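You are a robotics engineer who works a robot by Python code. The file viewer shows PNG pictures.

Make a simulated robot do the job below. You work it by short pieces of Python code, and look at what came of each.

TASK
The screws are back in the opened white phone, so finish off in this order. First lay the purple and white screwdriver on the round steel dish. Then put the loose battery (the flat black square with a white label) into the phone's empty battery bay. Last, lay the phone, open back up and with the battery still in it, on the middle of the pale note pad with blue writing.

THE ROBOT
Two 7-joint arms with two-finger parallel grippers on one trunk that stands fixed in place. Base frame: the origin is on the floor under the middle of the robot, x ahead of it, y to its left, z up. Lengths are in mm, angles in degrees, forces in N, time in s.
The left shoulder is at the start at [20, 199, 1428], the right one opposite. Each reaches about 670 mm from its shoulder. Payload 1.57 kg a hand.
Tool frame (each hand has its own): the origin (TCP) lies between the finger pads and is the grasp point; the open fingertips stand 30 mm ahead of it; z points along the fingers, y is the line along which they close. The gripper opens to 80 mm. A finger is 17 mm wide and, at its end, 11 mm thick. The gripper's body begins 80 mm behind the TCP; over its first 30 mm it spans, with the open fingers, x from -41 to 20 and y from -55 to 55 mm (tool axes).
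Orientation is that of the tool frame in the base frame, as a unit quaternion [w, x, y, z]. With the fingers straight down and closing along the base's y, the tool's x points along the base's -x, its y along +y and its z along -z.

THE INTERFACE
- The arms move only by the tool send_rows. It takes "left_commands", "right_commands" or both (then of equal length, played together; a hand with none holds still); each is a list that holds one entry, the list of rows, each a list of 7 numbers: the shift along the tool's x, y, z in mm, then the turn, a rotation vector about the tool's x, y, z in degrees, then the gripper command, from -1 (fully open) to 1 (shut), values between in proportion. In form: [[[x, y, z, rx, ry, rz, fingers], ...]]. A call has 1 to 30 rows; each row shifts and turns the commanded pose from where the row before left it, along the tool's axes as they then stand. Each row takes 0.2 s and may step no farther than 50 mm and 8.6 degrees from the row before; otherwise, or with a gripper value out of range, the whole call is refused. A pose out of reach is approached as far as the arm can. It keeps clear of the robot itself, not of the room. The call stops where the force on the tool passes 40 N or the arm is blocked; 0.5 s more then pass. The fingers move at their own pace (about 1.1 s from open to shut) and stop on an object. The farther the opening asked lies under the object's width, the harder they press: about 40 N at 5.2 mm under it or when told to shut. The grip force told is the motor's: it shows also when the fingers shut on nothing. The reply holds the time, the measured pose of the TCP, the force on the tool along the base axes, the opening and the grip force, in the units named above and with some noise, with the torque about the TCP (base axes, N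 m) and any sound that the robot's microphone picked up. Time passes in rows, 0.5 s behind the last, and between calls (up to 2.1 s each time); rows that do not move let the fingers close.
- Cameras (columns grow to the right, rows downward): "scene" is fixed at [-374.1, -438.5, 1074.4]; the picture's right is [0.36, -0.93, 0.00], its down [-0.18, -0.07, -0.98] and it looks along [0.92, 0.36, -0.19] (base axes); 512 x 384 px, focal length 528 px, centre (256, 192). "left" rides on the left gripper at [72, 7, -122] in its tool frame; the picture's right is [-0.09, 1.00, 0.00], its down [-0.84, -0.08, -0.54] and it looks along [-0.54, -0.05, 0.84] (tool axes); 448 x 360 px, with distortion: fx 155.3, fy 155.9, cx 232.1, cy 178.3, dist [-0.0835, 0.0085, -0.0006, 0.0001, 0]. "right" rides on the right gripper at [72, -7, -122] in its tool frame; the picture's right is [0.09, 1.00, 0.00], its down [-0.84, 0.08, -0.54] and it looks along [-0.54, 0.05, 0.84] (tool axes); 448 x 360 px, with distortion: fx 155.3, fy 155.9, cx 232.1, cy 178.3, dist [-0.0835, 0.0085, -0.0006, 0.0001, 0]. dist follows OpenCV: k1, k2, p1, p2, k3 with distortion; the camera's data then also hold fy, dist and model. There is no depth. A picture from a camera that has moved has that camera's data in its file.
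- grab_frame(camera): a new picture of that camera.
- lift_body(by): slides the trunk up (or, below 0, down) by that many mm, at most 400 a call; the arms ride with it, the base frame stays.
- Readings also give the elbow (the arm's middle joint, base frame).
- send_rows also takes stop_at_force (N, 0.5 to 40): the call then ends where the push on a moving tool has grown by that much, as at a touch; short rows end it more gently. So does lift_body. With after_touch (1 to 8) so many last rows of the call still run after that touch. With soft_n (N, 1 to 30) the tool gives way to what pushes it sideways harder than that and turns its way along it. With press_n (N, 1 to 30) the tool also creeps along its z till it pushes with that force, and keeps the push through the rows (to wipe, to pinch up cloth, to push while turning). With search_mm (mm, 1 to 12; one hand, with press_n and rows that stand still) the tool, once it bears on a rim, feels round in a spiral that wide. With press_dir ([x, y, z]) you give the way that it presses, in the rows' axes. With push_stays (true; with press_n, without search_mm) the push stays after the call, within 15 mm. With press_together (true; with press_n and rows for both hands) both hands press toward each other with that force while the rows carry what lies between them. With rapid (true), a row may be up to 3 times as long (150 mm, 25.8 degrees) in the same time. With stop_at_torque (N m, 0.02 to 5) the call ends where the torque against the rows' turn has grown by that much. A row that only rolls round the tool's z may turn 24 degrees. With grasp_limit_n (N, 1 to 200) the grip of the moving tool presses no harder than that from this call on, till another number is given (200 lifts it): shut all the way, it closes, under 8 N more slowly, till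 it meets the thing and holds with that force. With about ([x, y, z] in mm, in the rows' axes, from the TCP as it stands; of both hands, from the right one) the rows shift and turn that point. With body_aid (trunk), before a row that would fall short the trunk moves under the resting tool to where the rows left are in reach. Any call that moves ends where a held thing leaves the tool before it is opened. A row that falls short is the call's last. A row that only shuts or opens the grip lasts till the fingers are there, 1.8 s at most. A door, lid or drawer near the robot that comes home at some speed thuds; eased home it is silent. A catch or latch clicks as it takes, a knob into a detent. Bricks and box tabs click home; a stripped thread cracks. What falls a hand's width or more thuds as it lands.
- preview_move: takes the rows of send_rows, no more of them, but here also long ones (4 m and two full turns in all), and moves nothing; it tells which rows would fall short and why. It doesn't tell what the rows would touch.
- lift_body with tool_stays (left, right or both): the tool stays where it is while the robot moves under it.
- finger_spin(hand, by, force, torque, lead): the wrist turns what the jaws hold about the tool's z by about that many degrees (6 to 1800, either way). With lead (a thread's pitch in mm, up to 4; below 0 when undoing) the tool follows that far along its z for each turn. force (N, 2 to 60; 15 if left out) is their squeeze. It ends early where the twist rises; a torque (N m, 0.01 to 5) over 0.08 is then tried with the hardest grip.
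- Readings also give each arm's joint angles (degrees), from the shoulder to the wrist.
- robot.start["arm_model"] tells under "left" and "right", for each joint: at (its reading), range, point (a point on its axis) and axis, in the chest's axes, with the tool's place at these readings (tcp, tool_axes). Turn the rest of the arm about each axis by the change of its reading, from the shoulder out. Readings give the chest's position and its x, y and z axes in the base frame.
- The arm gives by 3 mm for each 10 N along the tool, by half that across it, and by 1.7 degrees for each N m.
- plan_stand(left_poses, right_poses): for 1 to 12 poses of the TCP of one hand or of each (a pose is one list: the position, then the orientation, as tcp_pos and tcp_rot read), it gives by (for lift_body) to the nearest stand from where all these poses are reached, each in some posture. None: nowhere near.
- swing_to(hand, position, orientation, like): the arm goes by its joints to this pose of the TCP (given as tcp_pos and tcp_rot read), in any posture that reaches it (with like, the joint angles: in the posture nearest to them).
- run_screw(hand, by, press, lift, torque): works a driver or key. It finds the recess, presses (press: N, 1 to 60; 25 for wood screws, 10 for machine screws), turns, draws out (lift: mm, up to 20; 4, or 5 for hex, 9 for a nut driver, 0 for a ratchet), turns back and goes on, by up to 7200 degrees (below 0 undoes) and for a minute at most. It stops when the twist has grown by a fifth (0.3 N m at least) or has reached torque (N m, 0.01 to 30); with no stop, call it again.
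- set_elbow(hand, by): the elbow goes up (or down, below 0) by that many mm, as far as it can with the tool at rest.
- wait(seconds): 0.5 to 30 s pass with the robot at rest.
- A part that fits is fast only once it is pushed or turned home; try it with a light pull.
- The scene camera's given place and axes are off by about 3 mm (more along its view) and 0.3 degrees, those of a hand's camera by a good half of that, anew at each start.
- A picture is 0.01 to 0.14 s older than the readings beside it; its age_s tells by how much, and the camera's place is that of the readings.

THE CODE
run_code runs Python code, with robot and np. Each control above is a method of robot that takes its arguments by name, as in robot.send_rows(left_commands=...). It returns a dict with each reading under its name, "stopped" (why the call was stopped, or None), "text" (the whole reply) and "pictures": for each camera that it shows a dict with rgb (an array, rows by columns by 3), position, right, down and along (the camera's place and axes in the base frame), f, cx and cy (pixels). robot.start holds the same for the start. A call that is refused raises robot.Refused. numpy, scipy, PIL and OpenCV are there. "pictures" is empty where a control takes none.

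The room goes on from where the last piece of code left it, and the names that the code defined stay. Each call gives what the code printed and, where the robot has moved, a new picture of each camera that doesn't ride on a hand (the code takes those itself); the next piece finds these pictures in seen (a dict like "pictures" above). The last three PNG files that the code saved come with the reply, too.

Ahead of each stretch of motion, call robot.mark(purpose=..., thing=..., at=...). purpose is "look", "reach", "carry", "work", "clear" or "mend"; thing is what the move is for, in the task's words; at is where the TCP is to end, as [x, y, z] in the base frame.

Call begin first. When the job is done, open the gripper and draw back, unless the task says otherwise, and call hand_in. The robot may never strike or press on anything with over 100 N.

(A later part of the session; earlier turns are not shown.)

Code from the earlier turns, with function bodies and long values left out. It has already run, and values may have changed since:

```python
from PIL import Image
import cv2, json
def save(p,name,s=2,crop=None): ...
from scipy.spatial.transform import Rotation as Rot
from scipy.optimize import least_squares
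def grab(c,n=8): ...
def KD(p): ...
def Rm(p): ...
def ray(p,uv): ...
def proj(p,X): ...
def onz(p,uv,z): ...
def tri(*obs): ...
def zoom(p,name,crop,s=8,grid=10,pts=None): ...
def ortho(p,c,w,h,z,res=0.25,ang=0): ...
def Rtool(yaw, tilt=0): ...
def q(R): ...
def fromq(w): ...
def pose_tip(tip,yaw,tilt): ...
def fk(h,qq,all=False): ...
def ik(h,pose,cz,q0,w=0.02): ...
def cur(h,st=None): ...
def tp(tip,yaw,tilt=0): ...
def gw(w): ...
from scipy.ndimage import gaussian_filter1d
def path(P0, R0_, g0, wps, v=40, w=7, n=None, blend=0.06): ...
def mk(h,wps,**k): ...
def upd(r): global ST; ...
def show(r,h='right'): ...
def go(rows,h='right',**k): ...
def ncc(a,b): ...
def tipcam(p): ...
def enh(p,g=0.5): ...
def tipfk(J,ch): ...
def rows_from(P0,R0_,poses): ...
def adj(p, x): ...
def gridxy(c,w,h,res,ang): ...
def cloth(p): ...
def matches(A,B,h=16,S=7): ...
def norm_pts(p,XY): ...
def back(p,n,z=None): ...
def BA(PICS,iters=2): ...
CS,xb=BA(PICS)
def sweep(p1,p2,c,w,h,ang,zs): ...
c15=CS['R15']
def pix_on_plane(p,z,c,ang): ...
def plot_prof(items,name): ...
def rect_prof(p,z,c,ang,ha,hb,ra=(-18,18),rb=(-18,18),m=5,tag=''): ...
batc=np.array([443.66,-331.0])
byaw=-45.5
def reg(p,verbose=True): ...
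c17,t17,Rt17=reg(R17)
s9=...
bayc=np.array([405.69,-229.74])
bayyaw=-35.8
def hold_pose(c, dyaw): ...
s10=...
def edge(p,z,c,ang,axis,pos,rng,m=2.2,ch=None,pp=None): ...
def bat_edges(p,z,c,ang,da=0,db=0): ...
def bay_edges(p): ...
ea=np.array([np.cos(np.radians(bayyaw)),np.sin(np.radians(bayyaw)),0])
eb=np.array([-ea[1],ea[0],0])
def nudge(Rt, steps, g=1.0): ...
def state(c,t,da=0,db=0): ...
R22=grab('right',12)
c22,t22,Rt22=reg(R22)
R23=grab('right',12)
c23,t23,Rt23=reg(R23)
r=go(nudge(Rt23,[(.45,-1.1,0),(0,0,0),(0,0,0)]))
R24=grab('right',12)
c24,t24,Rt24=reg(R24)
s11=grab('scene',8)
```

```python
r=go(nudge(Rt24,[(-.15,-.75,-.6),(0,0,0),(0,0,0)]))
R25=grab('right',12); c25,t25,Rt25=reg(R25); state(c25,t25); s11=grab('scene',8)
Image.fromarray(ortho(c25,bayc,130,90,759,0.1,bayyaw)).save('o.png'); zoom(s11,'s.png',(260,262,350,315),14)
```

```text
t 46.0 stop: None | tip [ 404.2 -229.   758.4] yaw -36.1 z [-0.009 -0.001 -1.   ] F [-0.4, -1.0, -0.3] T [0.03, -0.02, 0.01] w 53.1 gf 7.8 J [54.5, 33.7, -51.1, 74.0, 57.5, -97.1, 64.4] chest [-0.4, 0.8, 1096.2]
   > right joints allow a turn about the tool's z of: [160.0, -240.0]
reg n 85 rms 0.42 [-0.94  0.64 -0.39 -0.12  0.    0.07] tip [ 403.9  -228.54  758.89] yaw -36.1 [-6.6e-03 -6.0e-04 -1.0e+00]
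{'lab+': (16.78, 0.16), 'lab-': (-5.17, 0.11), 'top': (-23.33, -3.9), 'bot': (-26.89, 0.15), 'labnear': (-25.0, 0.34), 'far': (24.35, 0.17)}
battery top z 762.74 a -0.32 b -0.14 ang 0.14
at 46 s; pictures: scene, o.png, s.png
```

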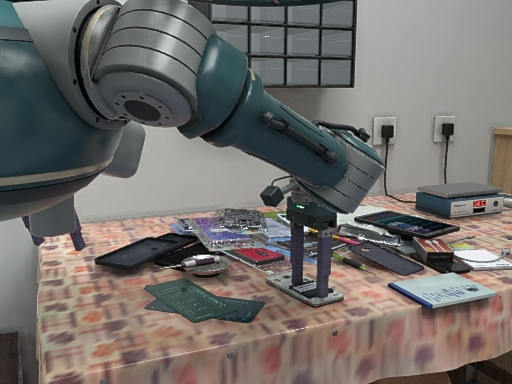

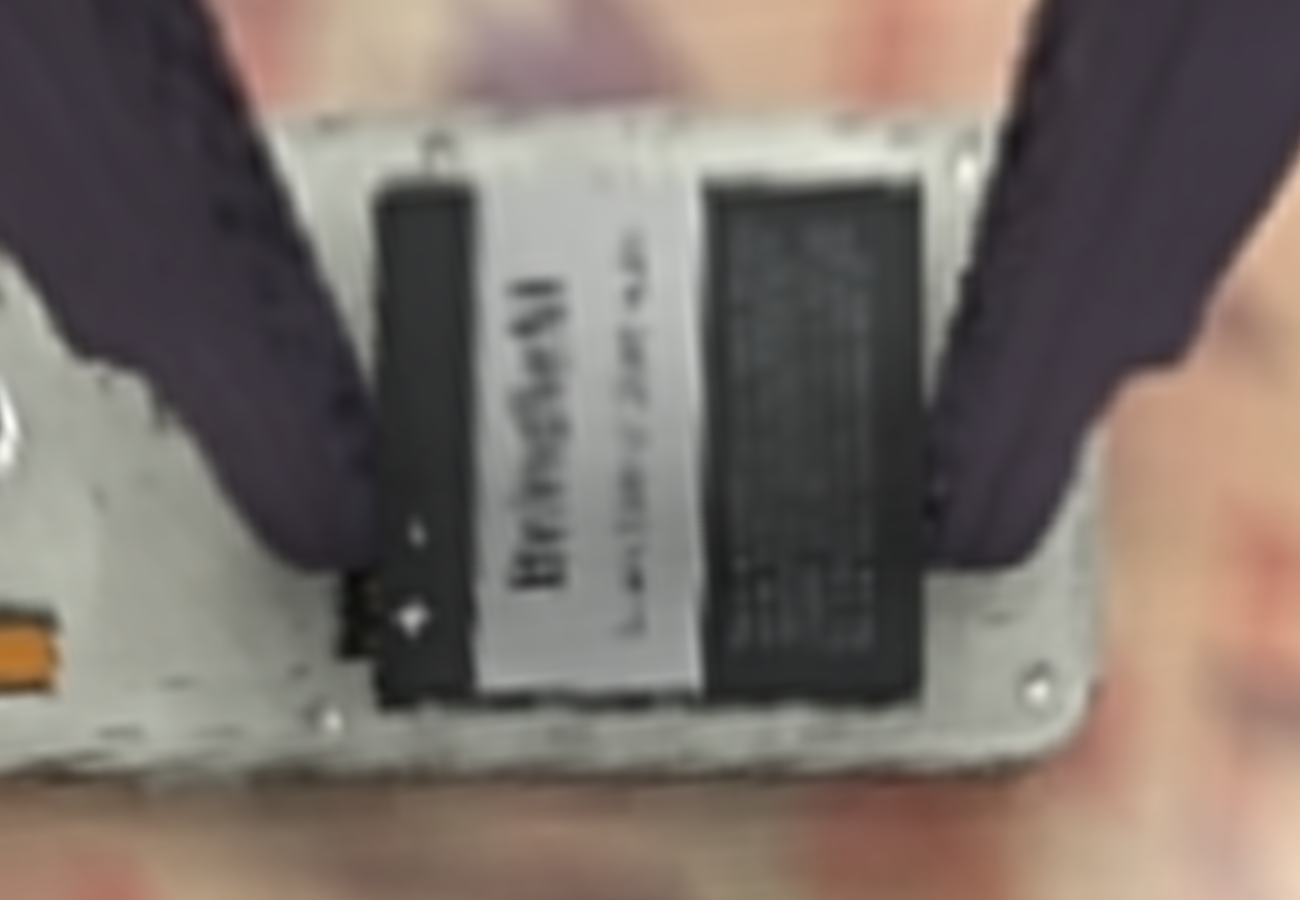

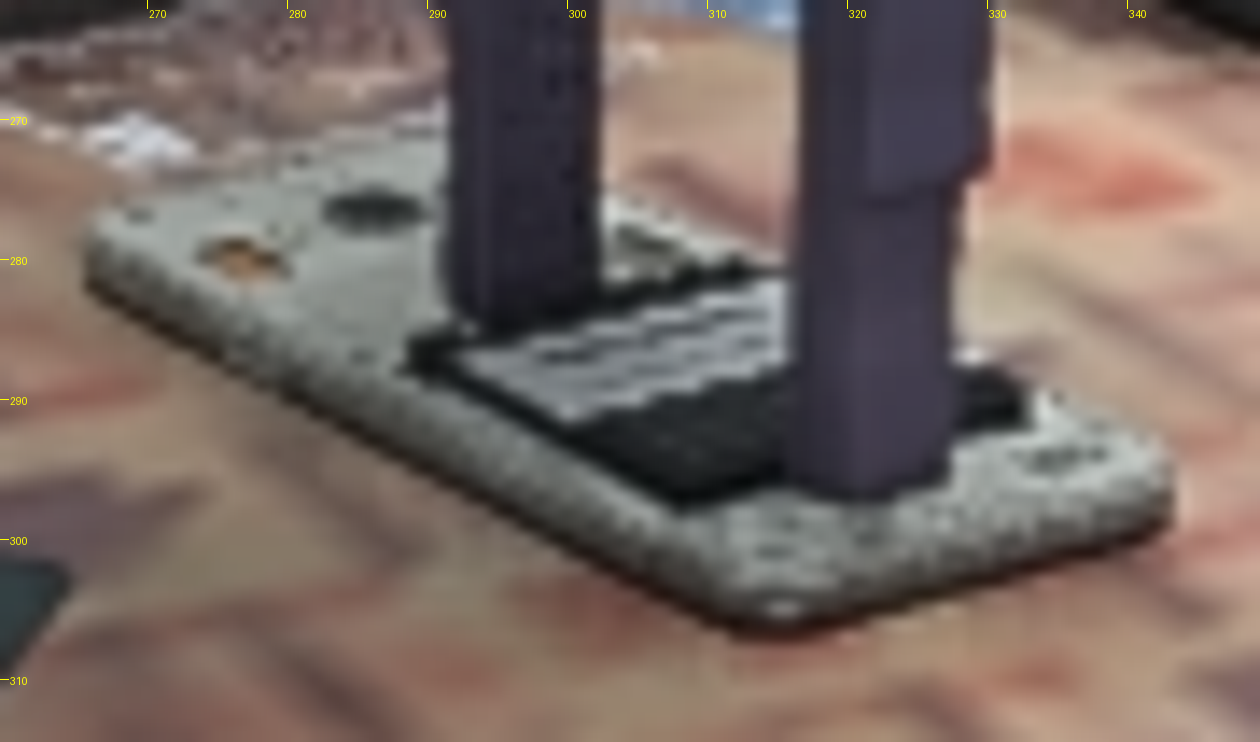

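```python
P,R=cur('right')
robot.mark(purpose='clear',thing='loose battery',at=[float(x) for x in P])
r=go([[0,0,0,0,0,0,round(gw(60),4)]])
R26=grab('right',12); c26,t26,Rt26=reg(R26); s12=grab('scene',12)
Image.fromarray(ortho(c26,bayc,130,90,759,0.1,bayyaw)).save('o.png'); zoom(s12,'s.png',(260,262,350,315),14)
```

```text
t 46.8 stop: None | tip [ 404.2 -229.1  758.4] yaw -36.1 z [-0.009 -0.001 -1.   ] F [-0.1, -0.4, -0.5] T [0.0, 0.0, 0.03] w 60.1 gf 0.1 J [54.5, 33.7, -51.1, 74.0, 57.5, -97.1, 64.4] chest [-0.4, 0.8, 1096.2]
   > right joints allow a turn about the tool's z of: [160.0, -240.0]
reg n 87 rms 0.41 [-0.94  0.63 -0.34 -0.11  0.02  0.07] tip [ 403.94 -228.6   758.84] yaw -36.1 [-6.4e-03 -2.0e-04 -1.0e+00]
at 47 s; pictures: scene, o.png, s.png
```

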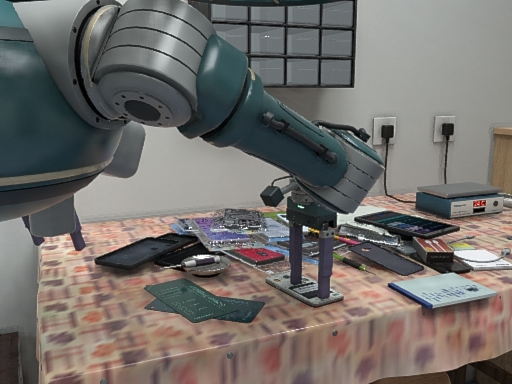

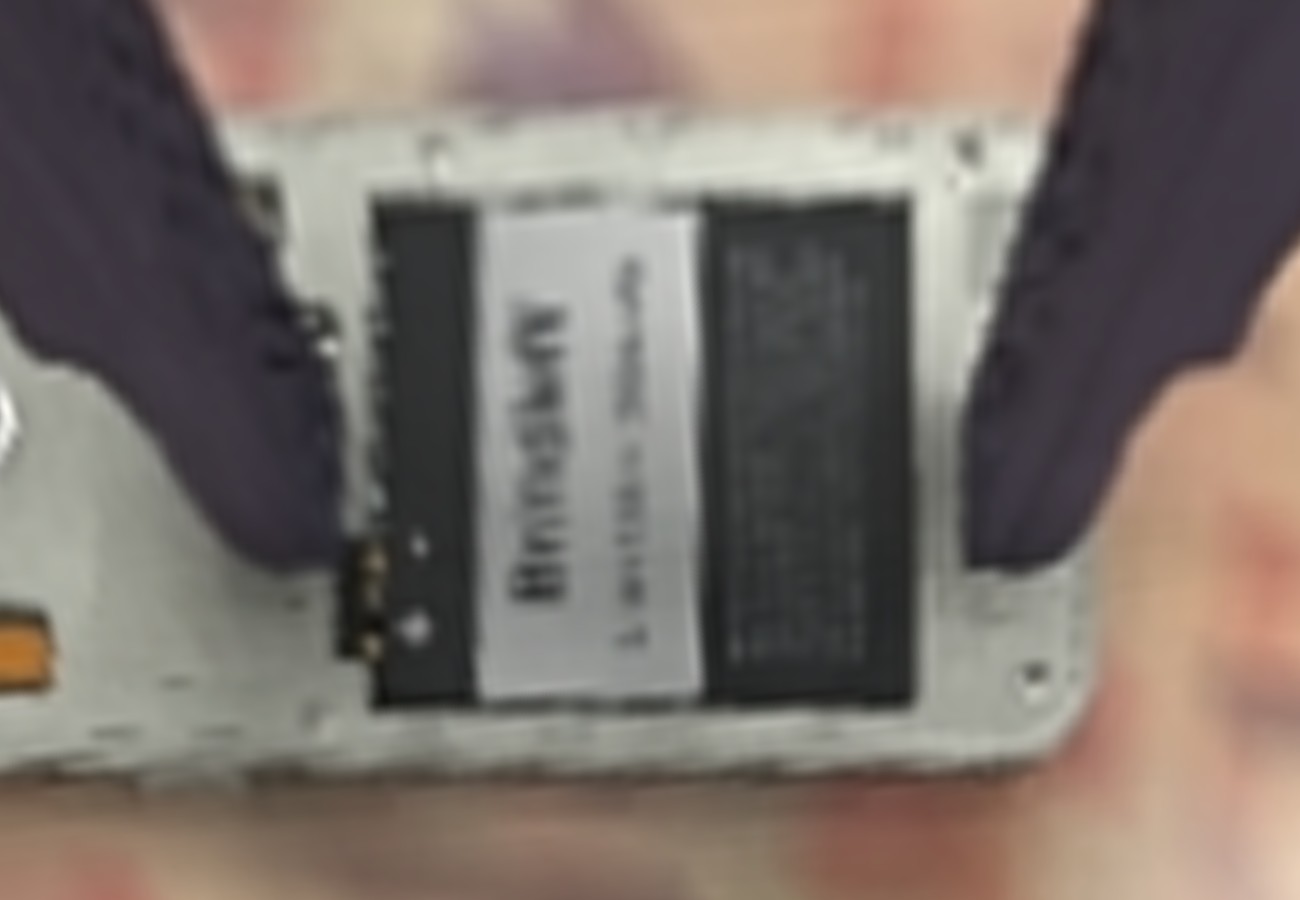

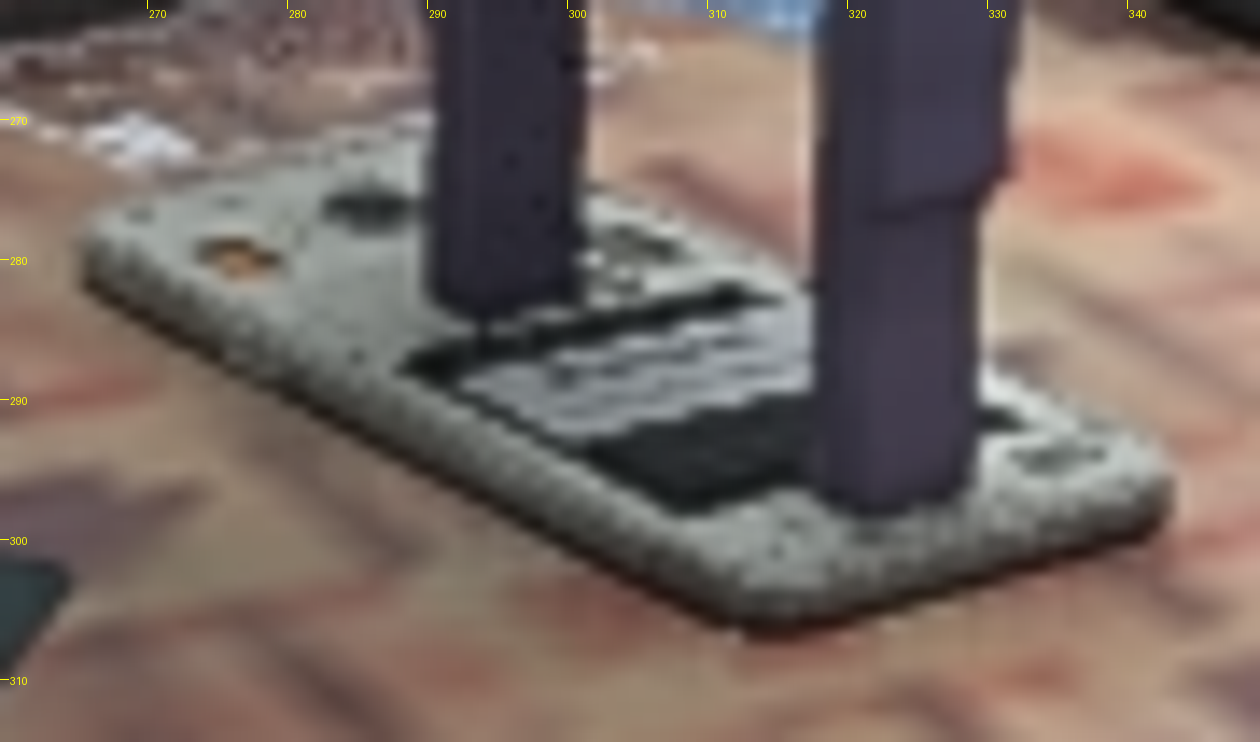

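```python
cs12=adj(s12,xb[6:12]); zs=np.arange(755,765,.1)
for a_,b_ in ((0,8),(-12,8),(12,8)):
    print(a_,b_,sweep(c26,cs12,(bayc+a_*ea[:2]+b_*eb[:2]),30,18,bayyaw,zs))
print(bat_edges(c26,759.1,bayc,bayyaw))
phc=bayc+18*eb[:2]
im=ortho(c15,phc,160,90,758,0.125,bayyaw).copy(); cv2.drawMarker(im,(640,360),(255,0,0)); Image.fromarray(im).save('o.png')
padc=np.array([497,-423.])
ims=[]
for p in (cs12,CS['R1'],CS['R14'],c15):
    im=ortho(p,padc,130,170,756.7,0.33333,-46).copy(); cv2.drawMarker(im,(195,255),(255,0,0)); ims.append(im)
Image.fromarray(np.hstack(ims)).save('o2.png')
print([onz(cs12,uv,756.7).round(1) for uv in [(427.5,304.5),(496.5,292),(453,271.5),(387.5,283)]])
```

```text
0 8 (760.0, np.float64(0.93))
-12 8 (760.3, np.float64(0.92))
12 8 (760.2, np.float64(0.67))
{'lab+': (np.float64(17.2), np.float64(0.07)), 'lab-': (np.float64(-4.86), np.float64(0.29)), 'top': (np.float64(26.0), np.float64(5.03)), 'bot': (np.float64(-26.56), np.float64(0.73)), 'labnear': (np.float64(-24.07), np.float64(5.15)), 'far': (np.float64(25.21), np.float64(0.41))}
[array([ 417.7, -409.3,  756.7]), array([ 510.7, -509.5,  756.7]), array([ 589. , -442.4,  756.7]), array([ 488.2, -340.8,  756.7])]
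at 47 s; pictures: o.png, o2.png
```

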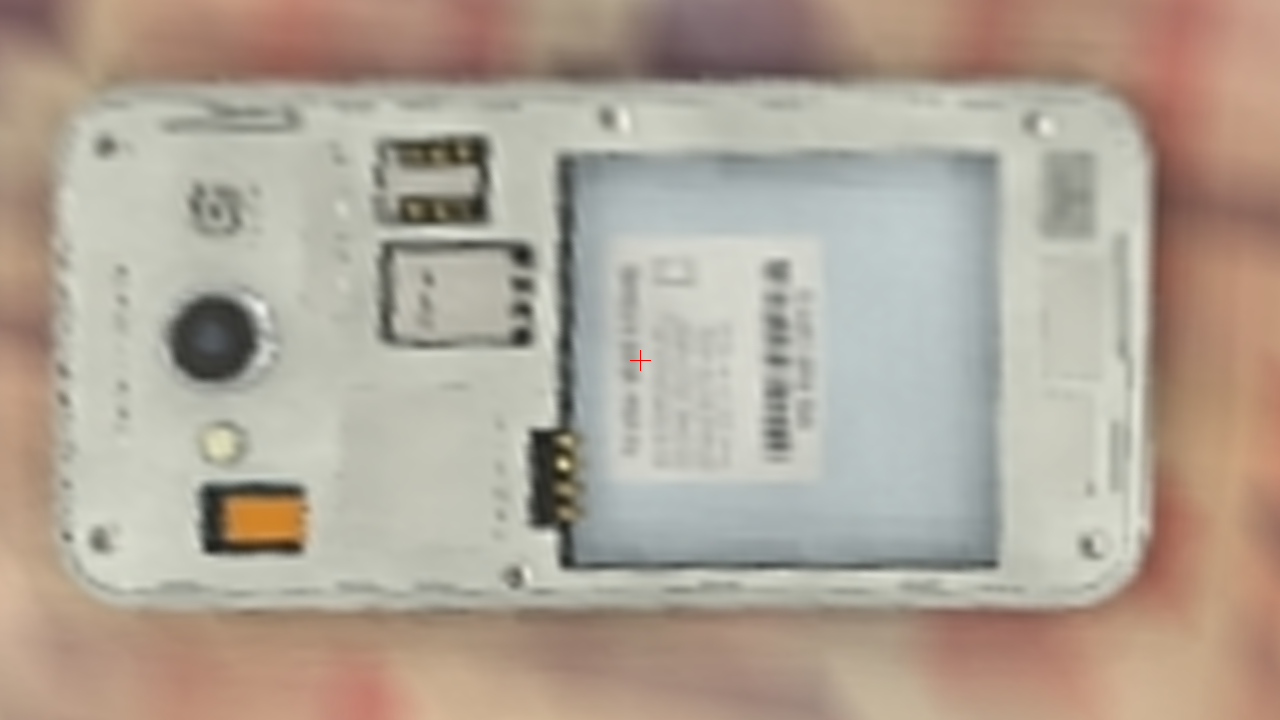

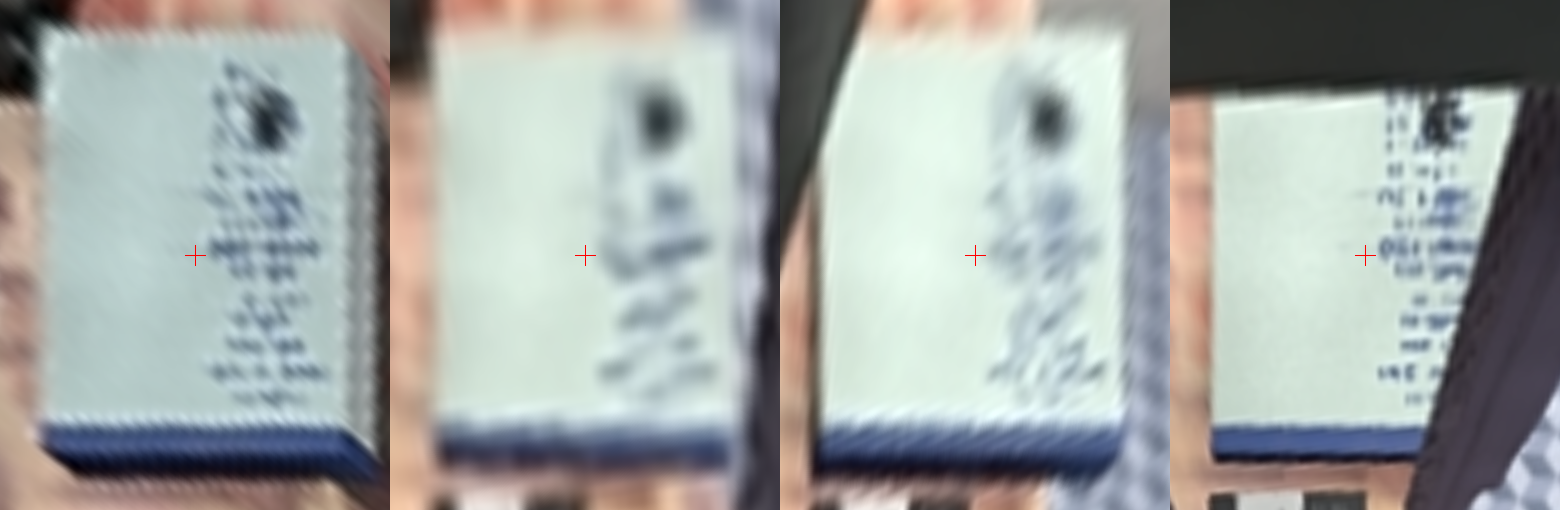

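```python
pyaw=bayyaw+90; TI=25
phc=bayc+22.9*eb[:2]+1.7*ea[:2]; pg=bayc+20*eb[:2]+1.7*ea[:2]
padc=np.array([500.1,-425.8]); padyaw=-46.3; hp=np.array([np.cos(np.radians(padyaw)),np.sin(np.radians(padyaw))]); pt=padc-2.9*hp
P26=t26-Rt26.apply([0,0,30]); g60=round(gw(60),4)
def tippath(t0,y0,ti0,wps,g,v=30,w=7.5,blend=0.06):
    # path in (tip, yaw, tilt), so that the closing axis stays level
    X=np.array([[*t0,y0,ti0]]+[[*t,y,ti] for t,y,ti in wps],float); dX=np.diff(X,axis=0)
    c=np.maximum(np.linalg.norm(dX[:,:3],axis=1)/v,np.hypot(dX[:,3],dX[:,4])/w); s=np.r_[0,np.cumsum(c)];T=s[-1];N=1001;u=np.linspace(0,T,N)
    Y=np.stack([np.interp(u,s,col) for col in X.T],1); k=int(4*blend*N)
    Y=gaussian_filter1d(np.r_[2*Y[0]-Y[k:0:-1],Y,2*Y[-1]-Y[-2:-k-2:-1]],blend*N,axis=0)[k:k+N]
    n=int(np.ceil(T+1.5)); sp=np.minimum(1,np.minimum(np.arange(n)+.8,n-np.arange(n)-.4)/1.8); f=np.cumsum(sp)/sp.sum()
    Z=[[np.interp(a*T,u,Y[:,j]) for j in range(5)] for a in f]; Z[-1]=X[-1]
    return [(*tp(z[:3],z[3],z[4]),g) for z in Z]
ps=tippath(t26,-36.1,0,[((t26[0],t26[1],783),-36.1,0),((*pg,785),pyaw-8,TI-2),((*pg,772),pyaw,TI)],-1,v=16,blend=.04)
rows=rows_from(P26,Rt26,ps); rows[0][6]=g60; rows[1][6]=g60
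more=rows_from(*ps[-1][:2],[(*tp((*pg,752),pyaw,TI),-1),(*tp((*pg,785),pyaw,TI),-1),(*tp((*((pg+pt)/2),790),4,TI),-1),(*tp((*pt,785),padyaw,TI),-1),(*tp((*(pt+3*hp),756),padyaw,TI),-1)])
pv=robot.preview_move(right_commands=[rows+more])['text']; print(len(rows),pv,pg,pt)
if 'every row' in pv:
    robot.mark(purpose='reach',thing='white phone',at=[float(x) for x in tp((*pg,753),pyaw,TI)[0]])
    r=go(rows); R27=grab('right',12); s13=grab('scene',12); c27,t27,Rt27=reg(R27)
    Image.fromarray(ortho(c27,phc,130,170,759,0.16667,pyaw)).save('o.png'); zoom(s13,'s.png',(255,250,355,315),14)
```

```text
16 every row is in reach [ 418.76796199 -214.51315167] [ 498.09644101 -423.70339528]
t 50.5 stop: None | tip [ 417.9 -214.6  771.7] yaw 54.5 z [ 0.247  0.343 -0.906] F [-0.4, 0.3, 1.2] T [0.0, -0.01, 0.0] w 79.9 gf 0.0 J [47.7, 52.2, -52.2, 87.7, 77.5, -68.8, -29.7] chest [-0.1, -0.2, 1094.7]
   > right joints allow a turn about the tool's z of: [270.0, -140.0]
reg n 63 rms 0.41 [ 2.15  0.47  0.76 -0.2  -0.09 -0.08] tip [ 417.92 -210.95  772.84] yaw 54.46 [ 0.2511  0.3459 -0.9041]
at 51 s; pictures: scene, o.png, s.png
```

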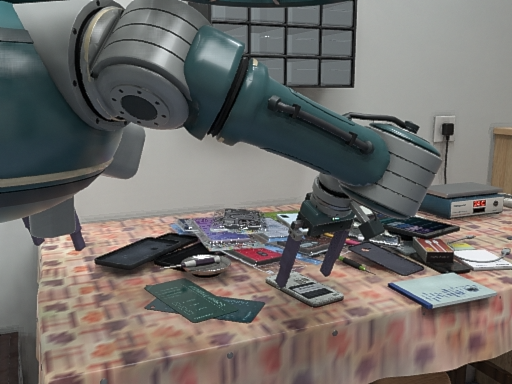

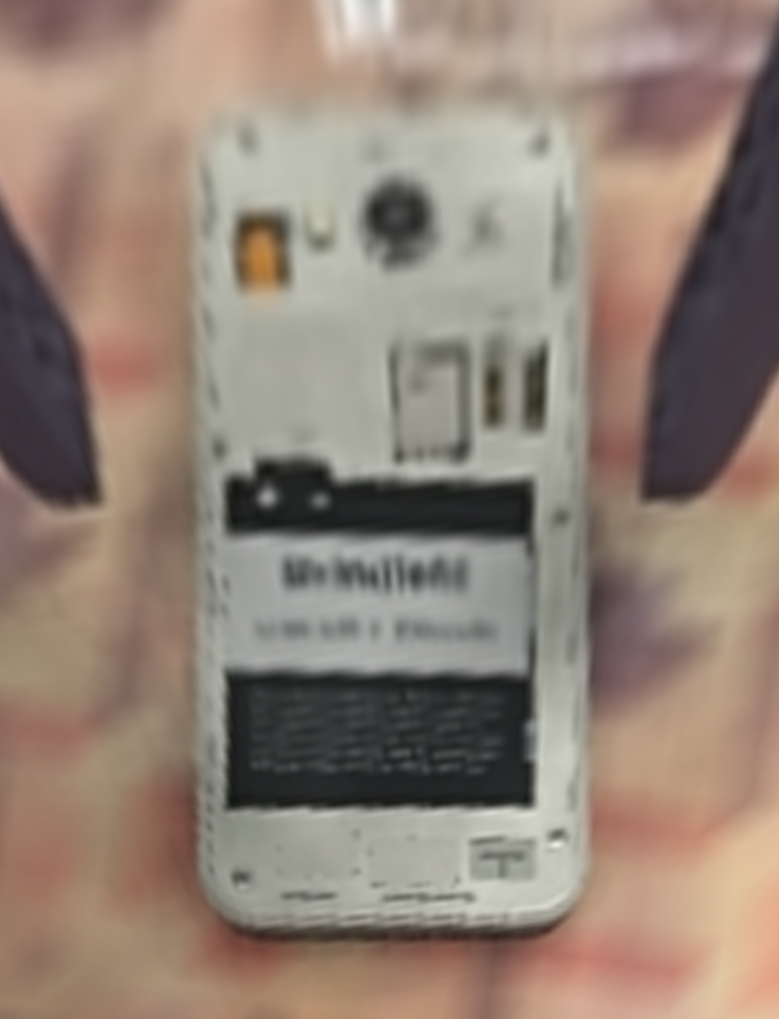

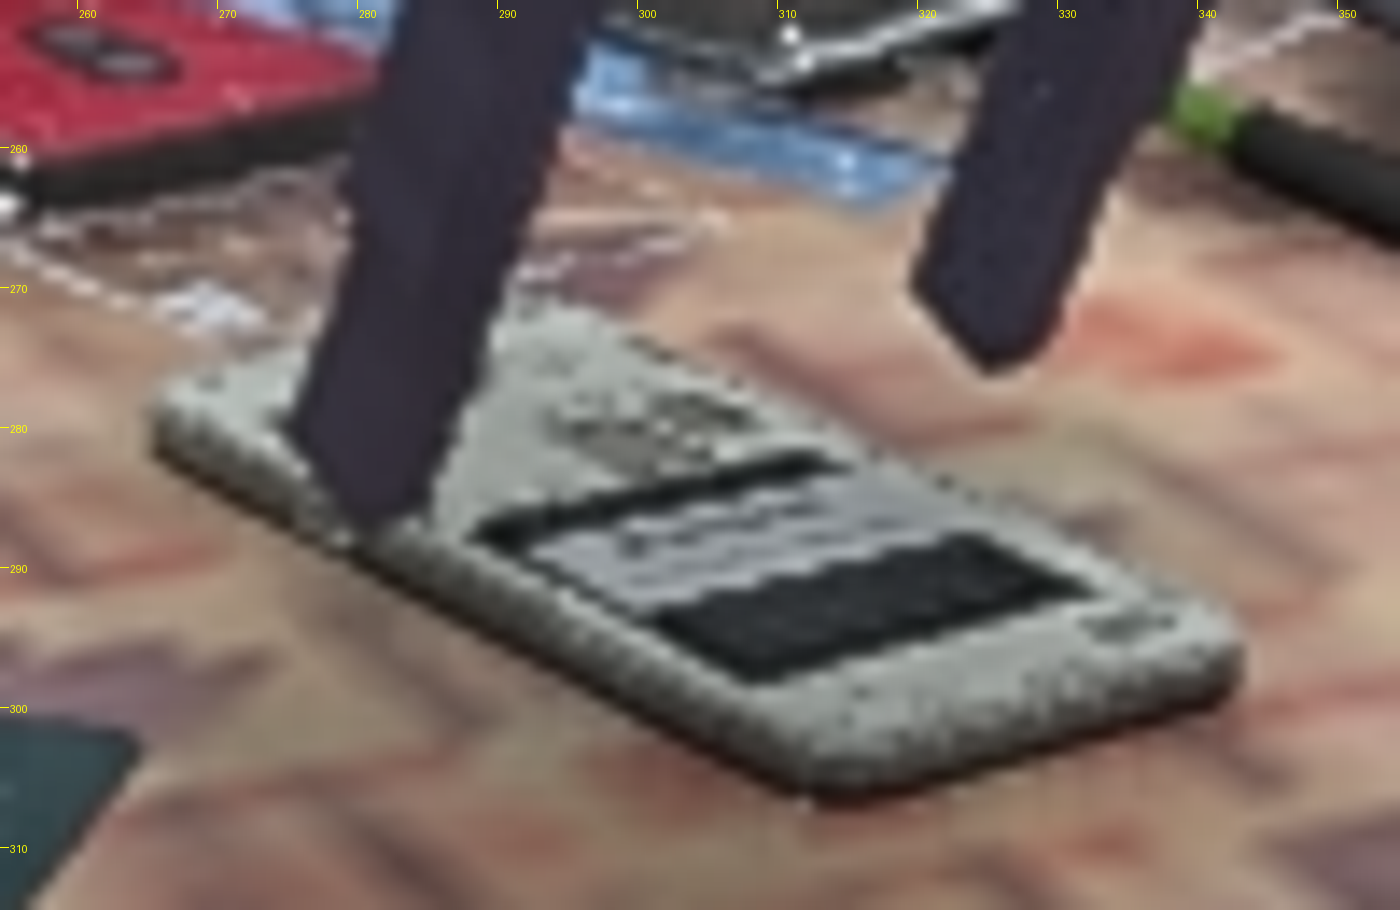

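```python
zs=np.arange(755,765,.1)
for nm,a_,b_,w_,h_ in (('label',0,8,30,30),('label-a',-12,8,30,16),('label+a',12,8,30,16),('orange',-20,65,18,16),('speaker',21,-36,12,12)):
    print(nm,sweep(c26,c27,(bayc+a_*ea[:2]+b_*eb[:2]),w_,h_,bayyaw,zs))
P27=t27-Rt27.apply([0,0,30])
rows=rows_from(P27,Rt27,[(*tp((*(pg*.7+t27[:2]*.3),769),pyaw,TI),-1)]+[(*tp((*pg,z),pyaw,TI),-1) for z in (764,759,756,754.5,753.5,752.5,751.5,750.5,749.5)])
r=go(rows,stop_at_force=3); R28=grab('right',8); c28,t28,Rt28=reg(R28)
if r['stopped'] and t28[2]<755.5:
    r=go([[0,0,0,0,0,0,1.]],grasp_limit_n=16)
R29=grab('right',12); c29,t29,Rt29=reg(R29); s14=grab('scene',8)
Image.fromarray(ortho(c29,phc,130,170,759,0.16667,pyaw)).save('o.png'); zoom(s14,'s.png',(255,250,355,315),14)
```

```text
label (760.1, np.float64(0.93))
label-a (760.3, np.float64(0.98))
label+a (760.0, np.float64(0.97))
orange (758.6, np.float64(0.98))
speaker (764.1, np.float64(0.77))
t 52.5 stop: stopped in row 8 (right hand): the force on the tool changed by as much as was asked; the commanded pose now lies on the row's line, as far along as the tool got | tip [ 418.9 -220.9  754.1] yaw 53.9 z [ 0.244  0.335 -0.91 ] F [0.3, 0.2, -0.1] T [0.01, -0.03, -0.01] w 79.9 gf 0.0 J [46.2, 51.1, -52.7, 84.4, 77.0, -66.9, -31.7] chest [-0.1, -0.2, 1094.6]
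   > right joints allow a turn about the tool's z of: [210.0, -140.0]
   > stopped in row 8 (right hand): the force on the tool changed by as much as was asked; the commanded pose now lies on the row's line, as far along as the tool got
reg n 44 rms 0.37 [ 1.59  1.03  2.4  -0.27  0.   -0.06] tip [ 418.99 -216.2   754.82] yaw 53.97 [ 0.246   0.3404 -0.9075]
t 53.9 stop: None | tip [ 419.4 -218.6  753.5] yaw 53.9 z [ 0.244  0.335 -0.91 ] F [-0.9, -0.5, 0.4] T [-0.04, -0.03, 0.03] w 65.6 gf 15.8 J [46.3, 50.8, -52.8, 84.4, 76.8, -66.9, -31.5] chest [-0.1, -0.2, 1094.7]
   > right joints allow a turn about the tool's z of: [210.0, -140.0]
reg n 46 rms 0.42 [ 1.28  1.09  1.95 -0.2   0.04 -0.03] tip [ 419.5  -215.01  754.7 ] yaw 54.02 [ 0.2442  0.3405 -0.908 ]
at 54 s; pictures: scene, o.png, s.png
```

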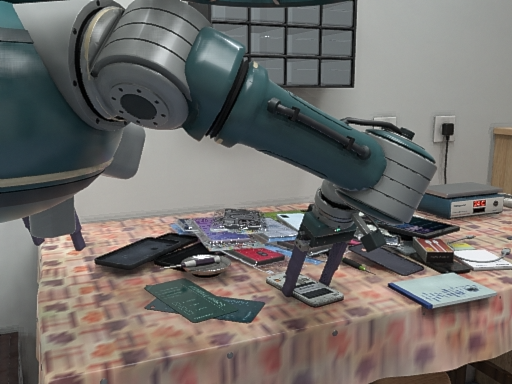

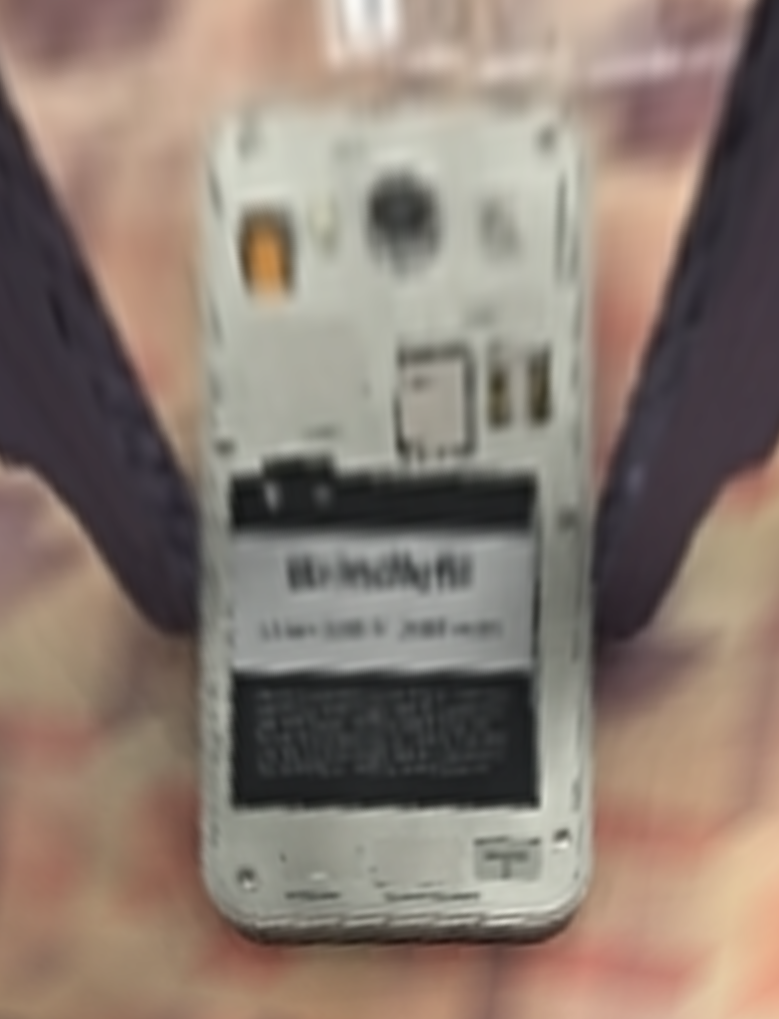

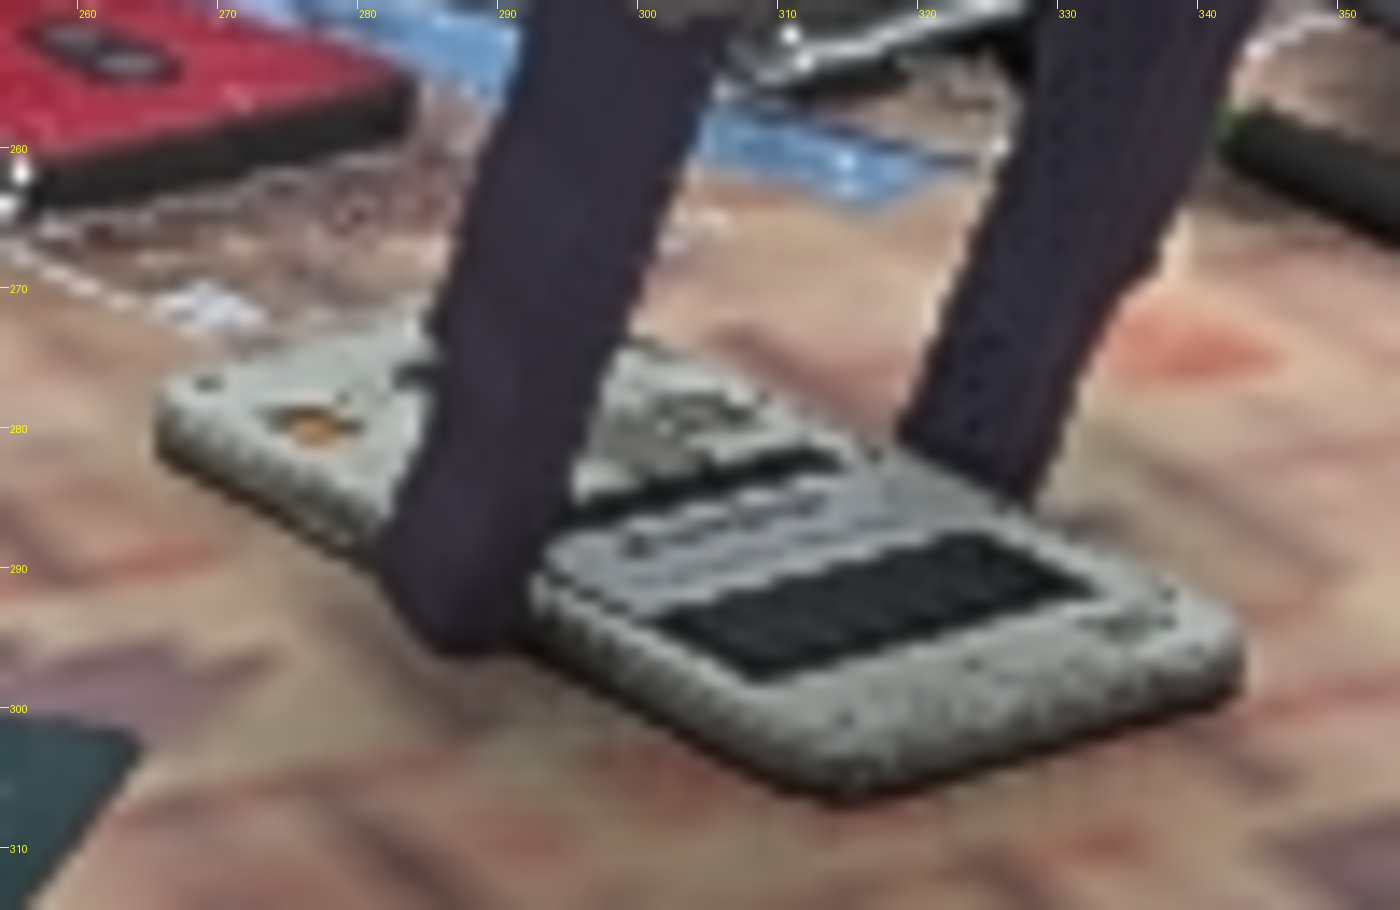

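```python
from scipy.ndimage import map_coordinates
def samp(p,X,s=.7):
    g_=cv2.GaussianBlur(p['rgb'].astype(np.float32).mean(2),(0,0),s); q_=proj(p,X); return map_coordinates(g_,[q_[:,1],q_[:,0]],order=3)
def fitplane(tp_,c0,ang0,z0,mask,views,c1,ang1,z1,ext):
    a,b=np.meshgrid(np.arange(ext[0],ext[1],.7),np.arange(ext[2],ext[3],.7)); k=mask(a,b); L=np.c_[a[k],b[k],0*a[k]]
    T=samp(tp_,Rot.from_euler('z',ang0,degrees=True).apply(L)+[*c0,z0],.9)
    def f(x):
        X=(Rot.from_euler('z',ang1+x[3],degrees=True)*Rot.from_euler('xy',x[4:6],degrees=True)).apply(L)+np.array([*c1,z1])+x[:3]; out=[]
        for p,s,m in views:
            kk=m(L[:,0],L[:,1]); I=samp(p,X[kk],s); t=T[kk]; u,v=L[kk,0]/30,L[kk,1]/30
            A=np.c_[t,t*u,t*v,t*u*u,t*v*v,np.ones(len(t)),u,v]; out.append(I-A@np.linalg.lstsq(A,I,rcond=None)[0])
        return np.concatenate(out)
    r_=least_squares(f,np.zeros(6)+1e-2,loss='soft_l1',f_scale=8,diff_step=None,x_scale=1); x=r_.x
    print('z',round(z1+x[2],2),'shift',x[:2].round(2),'yaw',x[3].round(2),'rise toward top (deg)',x[4].round(2),'rise toward far',-x[5].round(2),'rms',np.std(r_.fun).round(1))
al=lambda a,b:np.ones(a.shape,bool); cs13=adj(s13,xb[6:12])
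bm=lambda a,b:(abs(a)<23)&(abs(b)<25)
for V in ([(c26,.7,al),(c27,.6,al)],[(c26,.7,al),(c27,.6,al),(cs13,.5,al)],[(c27,.6,al),(cs13,.5,al)]):
    fitplane(c17,batc,byaw+.45,754.7,bm,V,bayc,bayyaw,759.8,(-26,26,-28,28))
pm=lambda a,b:((b>31)&(b<84)&(a>-27)&(a<30)&(np.hypot(a-2.5,b-71)>10))|((b<-30)&(b>-42)&(a>-26)&(a<30))
vis26=lambda a,b:(a<-14)|((b<0)&(a>18)&(b>-33))
fitplane(c15,bayc,bayyaw,758.8,pm,[(c26,.7,vis26),(c27,.6,al)],bayc,bayyaw,758.8,(-30,34,-45,88))
fitplane(c15,bayc,bayyaw,758.8,pm,[(c27,.6,al),(cs12,.5,lambda a,b:(a<-8)|(b>66))],bayc,bayyaw,758.8,(-30,34,-45,88))
```

```text
z 759.95 shift [-0.01  0.09] yaw -0.01 rise toward top (deg) 0.25 rise toward far -0.26 rms 6.3
z 759.92 shift [-0.02  0.11] yaw -0.0 rise toward top (deg) 0.72 rise toward far -0.54 rms 7.8
z 759.9 shift [-0.01  0.18] yaw -0.01 rise toward top (deg) 0.88 rise toward far -0.68 rms 8.3
z 758.88 shift [0.09 0.17] yaw -0.0 rise toward top (deg) 0.0 rise toward far 0.0 rms 9.6
z 758.8 shift [0.03 0.05] yaw -0.01 rise toward top (deg) 0.04 rise toward far 0.0 rms 13.3
at 54 s; pictures: none, as the robot has not moved
```

```python
def lock(p,m,s=.6):
    # move the camera in the plane so that the phone's top matches its template
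    a,b=np.meshgrid(np.arange(-30,34,.7),np.arange(-45,88,.7)); k=pm(a,b)&m(a,b); L=np.c_[a[k],b[k],0*a[k]]
    X=Rot.from_euler('z',bayyaw,degrees=True).apply(L)+[*bayc,758.8]; T=samp(c15,X,.9); u,v=L[:,0]/30,L[:,1]/60
    A=np.c_[T,T*u,T*v,np.ones(len(T)),u,v,u*u,v*v,u*v]
    def cam(x):
        q_=dict(p); Rz=Rot.from_euler('z',x[2],degrees=True); o=np.array([*bayc,0])
        q_['position']=Rz.apply(p['position']-o)+o+[x[0],x[1],0]
        for k_ in('right','down','along'): q_[k_]=Rz.apply(p[k_])
        return q_
    def f(x):
        I=samp(cam(x),X,s); return I-A@np.linalg.lstsq(A,I,rcond=None)[0]
    x=least_squares(f,np.zeros(3)+.01,loss='soft_l1',f_scale=8).x; print('lock',x.round(2)); return cam(x)
k26=lock(c26,vis26); k27=lock(c27,al); k28=lock(c28,al); k29=lock(c29,al)
for kk in (k27,k28,k29):
    fitplane(c17,batc,byaw+.45,754.7,bm,[(k26,.7,al),(kk,.6,al)],bayc,bayyaw,759.8,(-26,26,-28,28))
    print([ (b_,sweep(k26,kk,(bayc+b_*eb[:2]),w_,40,bayyaw,np.arange(758,762,.05))) for b_,w_ in ((17,8),(8,12),(-5,6),(-14,12))])
# side face of the battery in the scene camera: on the table and in the air
cs9,cs10=adj(s9,xb[6:12]),adj(s10,xb[6:12]); it=[]
for nm,p,z,c,ang in (('table',CS['s0'],754.7,batc,byaw+.45),('air',cs10,767.1,bayc+2.4*ea[:2]-2.3*eb[:2],bayyaw),('bay',cs13,759.9,bayc,bayyaw)):
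    a,b,val=pix_on_plane(p,z,c,ang); k=(a>-40)&(a<-18)&(b>-6)&(b<9); it.append((nm+' near',a[k],val[k],-40,-18))
    k=(b>-42)&(b<-20)&(a>-24)&(a<-16); it.append((nm+' bottom',b[k],val[k],-42,-20))
plot_prof(it,'p.png')
```

```text
lock [ 0.   -0.24 -0.06]
lock [-0.12 -0.04  0.  ]
lock [-0.44 -0.08 -0.  ]
lock [-0.65  0.    0.24]
z 760.01 shift [-0.17  0.  ] yaw 0.0 rise toward top (deg) 0.51 rise toward far -0.44 rms 6.1
[(17, (760.5, np.float64(0.95))), (8, (760.2, np.float64(0.69))), (-5, (759.9, np.float64(0.94))), (-14, (761.9, np.float64(-0.32)))]
z 759.9 shift [-0.15 -0.  ] yaw -0.0 rise toward top (deg) 0.4 rise toward far -0.31 rms 6.4
[(17, (760.3, np.float64(0.96))), (8, (760.1, np.float64(0.85))), (-5, (759.8, np.float64(0.95))), (-14, (761.9, np.float64(0.04)))]
z 759.8 shift [-0.12 -0.  ] yaw 0.02 rise toward top (deg) 0.64 rise toward far 0.05 rms 6.4
[(17, (760.5, np.float64(0.98))), (8, (760.0, np.float64(0.77))), (-5, (759.6, np.float64(0.91))), (-14, (761.6, np.float64(-0.18)))]
at 54 s; pictures: p.png
```

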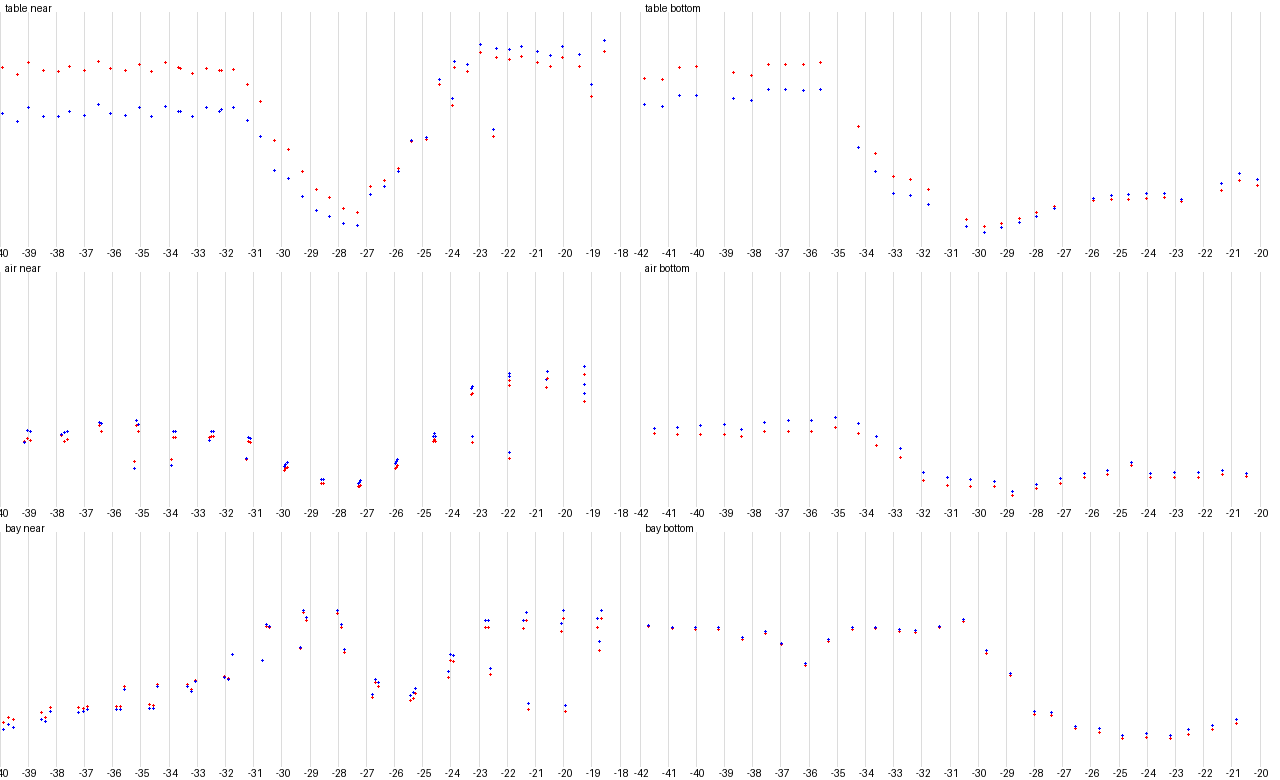

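```python
def localz(kk,b0,b1,a0=-21,a1=21,hp=True):
    a,b=np.meshgrid(np.arange(a0,a1,.4),np.arange(b0,b1,.2),indexing='ij'); L=np.c_[a.ravel(),b.ravel(),0*a.ravel()]
    T=samp(c17,Rot.from_euler('z',byaw+.45,degrees=True).apply(L)+[*batc,754.7],.6).reshape(a.shape).mean(0); bb=b[0]-b[0].mean()
    res={}
    for nm,p,s in (('26',k26,.6),('k',kk,.3)):
        best=[]
        for db in np.arange(-1.6,1.6,.025):
            I=samp(p,Rot.from_euler('z',bayyaw,degrees=True).apply(L+[0,db,0])+[*bayc,760.],s).reshape(a.shape).mean(0)
            A=np.c_[T,np.ones(len(T)),bb] if hp else np.c_[T,np.ones(len(T))]; best.append((np.std(I-A@np.linalg.lstsq(A,I,rcond=None)[0])/np.std(I),db))
        res[nm]=min(best)
    bm_=(b0+b1)/2; rt=lambda p:(bm_-(p['position'][:2]-bayc)@eb[:2])/(p['position'][2]-760)
    return round(760+(res['k'][1]-res['26'][1])/(rt(kk)-rt(k26)),2),round(res['k'][0],2)
for kk in (k27,k28,k29):
    print('plus',localz(kk,20.3,25,-21,-15),'lab+',localz(kk,14.8,20),'name',localz(kk,6.5,15,-15,15),'liion',localz(kk,-1.5,5.5,-19,19),'lab-',localz(kk,-7.5,-2),'text',localz(kk,-24,-7.2,-20,20),'textend',localz(kk,-24.5,-18,-20,20))
for nm,p in (('27',k27),('28',k28),('29',k29),('26',k26)):
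    pp=pix_on_plane(p,760,bayc,bayyaw); print(nm,edge(p,760,bayc,bayyaw,'b',17.3,[(-22,22)],m=2.8,pp=pp),edge(p,760,bayc,bayyaw,'b',-4.9,[(-22,22)],m=2.8,pp=pp),'top',edge(p,760,bayc,bayyaw,'b',27,[(-4,22)],m=2.8,pp=pp),'bot',edge(p,760,bayc,bayyaw,'b',-28,[(-22,22)],m=2.8,pp=pp))
for n in ('R14','R12','R9','R2'):
    p=CS[n]; print(n,edge(p,754.7,batc,byaw,'b',17.1,[(-20,20)],m=4),edge(p,754.7,batc,byaw,'b',-4.9,[(-20,20)],m=4))
zs=np.arange(748,756,.1)
for nm,c in (('low card',onz(CS['R14'] if 0 else CS['R9'],(122,97),751.5)[:2]),('up card',onz(CS['R9'],(215,108),752)[:2]),('hole',onz(CS['R9'],(196,20),751.5)[:2])):
    print(nm,[(a,b,sweep(CS[a],CS[b],c,30,30,-45,zs)) for a,b in (('R4','R14'),('R2','R12'),('R4','R12'),('R2','R14'))])
Image.fromarray(np.hstack([ortho(p,bayc,70,70,760,0.14,pyaw) for p in (k26,k27,k29)])).save('o.png')
```

```text
plus (np.float64(760.85), np.float64(0.02)) lab+ (np.float64(760.55), np.float64(0.01)) name (np.float64(760.39), np.float64(0.04)) liion (np.float64(760.14), np.float64(0.05)) lab- (np.float64(759.91), np.float64(0.03)) text (np.float64(759.79), np.float64(0.46)) textend (np.float64(759.79), np.float64(0.4))
plus (np.float64(760.58), np.float64(0.06)) lab+ (np.float64(760.29), np.float64(0.02)) name (np.float64(760.14), np.float64(0.02)) liion (np.float64(759.93), np.float64(0.06)) lab- (np.float64(759.86), np.float64(0.03)) text (np.float64(759.7), np.float64(0.16)) textend (np.float64(759.49), np.float64(0.12))
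plus (np.float64(760.02), np.float64(0.06)) lab+ (np.float64(760.34), np.float64(0.02)) name (np.float64(760.05), np.float64(0.04)) liion (np.float64(759.83), np.float64(0.08)) lab- (np.float64(759.59), np.float64(0.03)) text (np.float64(759.37), np.float64(0.24)) textend (np.float64(759.05), np.float64(0.19))
27 (np.float64(17.38), np.float64(-0.99)) (np.float64(-5.22), np.float64(-0.83)) top (np.float64(26.62), np.float64(-0.35)) bot (np.float64(-27.54), np.float64(0.42))
28 (np.float64(17.17), np.float64(-2.04)) (np.float64(-5.21), np.float64(-0.83)) top (np.float64(26.71), np.float64(-0.22)) bot (np.float64(-28.02), np.float64(0.38))
29 (np.float64(17.29), np.float64(0.31)) (np.float64(-5.51), np.float64(0.51)) top (np.float64(27.4), np.float64(-0.66)) bot (np.float64(-27.96), np.float64(0.49))
26 (np.float64(16.86), np.float64(0.02)) (np.float64(-5.07), np.float64(0.21)) top (np.float64(27.22), np.float64(0.38)) bot (np.float64(-26.29), np.float64(1.74))
R14 (np.float64(17.19), np.float64(0.44)) (np.float64(-5.03), np.float64(0.44))
R12 (np.float64(17.45), np.float64(0.75)) (np.float64(-4.61), np.float64(0.71))
R9 (np.float64(17.21), np.float64(0.99)) (np.float64(-5.14), np.float64(0.59))
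R2 (np.float64(17.26), np.float64(0.35)) (np.float64(-5.32), np.float64(0.61))
low card [('R4', 'R14', (753.5, np.float64(0.45))), ('R2', 'R12', (753.2, np.float64(0.74))), ('R4', 'R12', (752.2, np.float64(0.8))), ('R2', 'R14', (752.7, np.float64(0.14)))]
up card [('R4', 'R14', (753.3, np.float64(0.81))), ('R2', 'R12', (752.9, np.float64(0.65))), ('R4', 'R12', (752.9, np.float64(0.65))), ('R2', 'R14', (753.4, np.float64(0.8)))]
hole [('R4', 'R14', (750.6, np.float64(-0.48))), ('R2', 'R12', (751.8, np.float64(-0.55))), ('R4', 'R12', (751.5, np.float64(-0.54))), ('R2', 'R14', (750.6, np.float64(-0.48)))]
at 54 s; pictures: o.png
```

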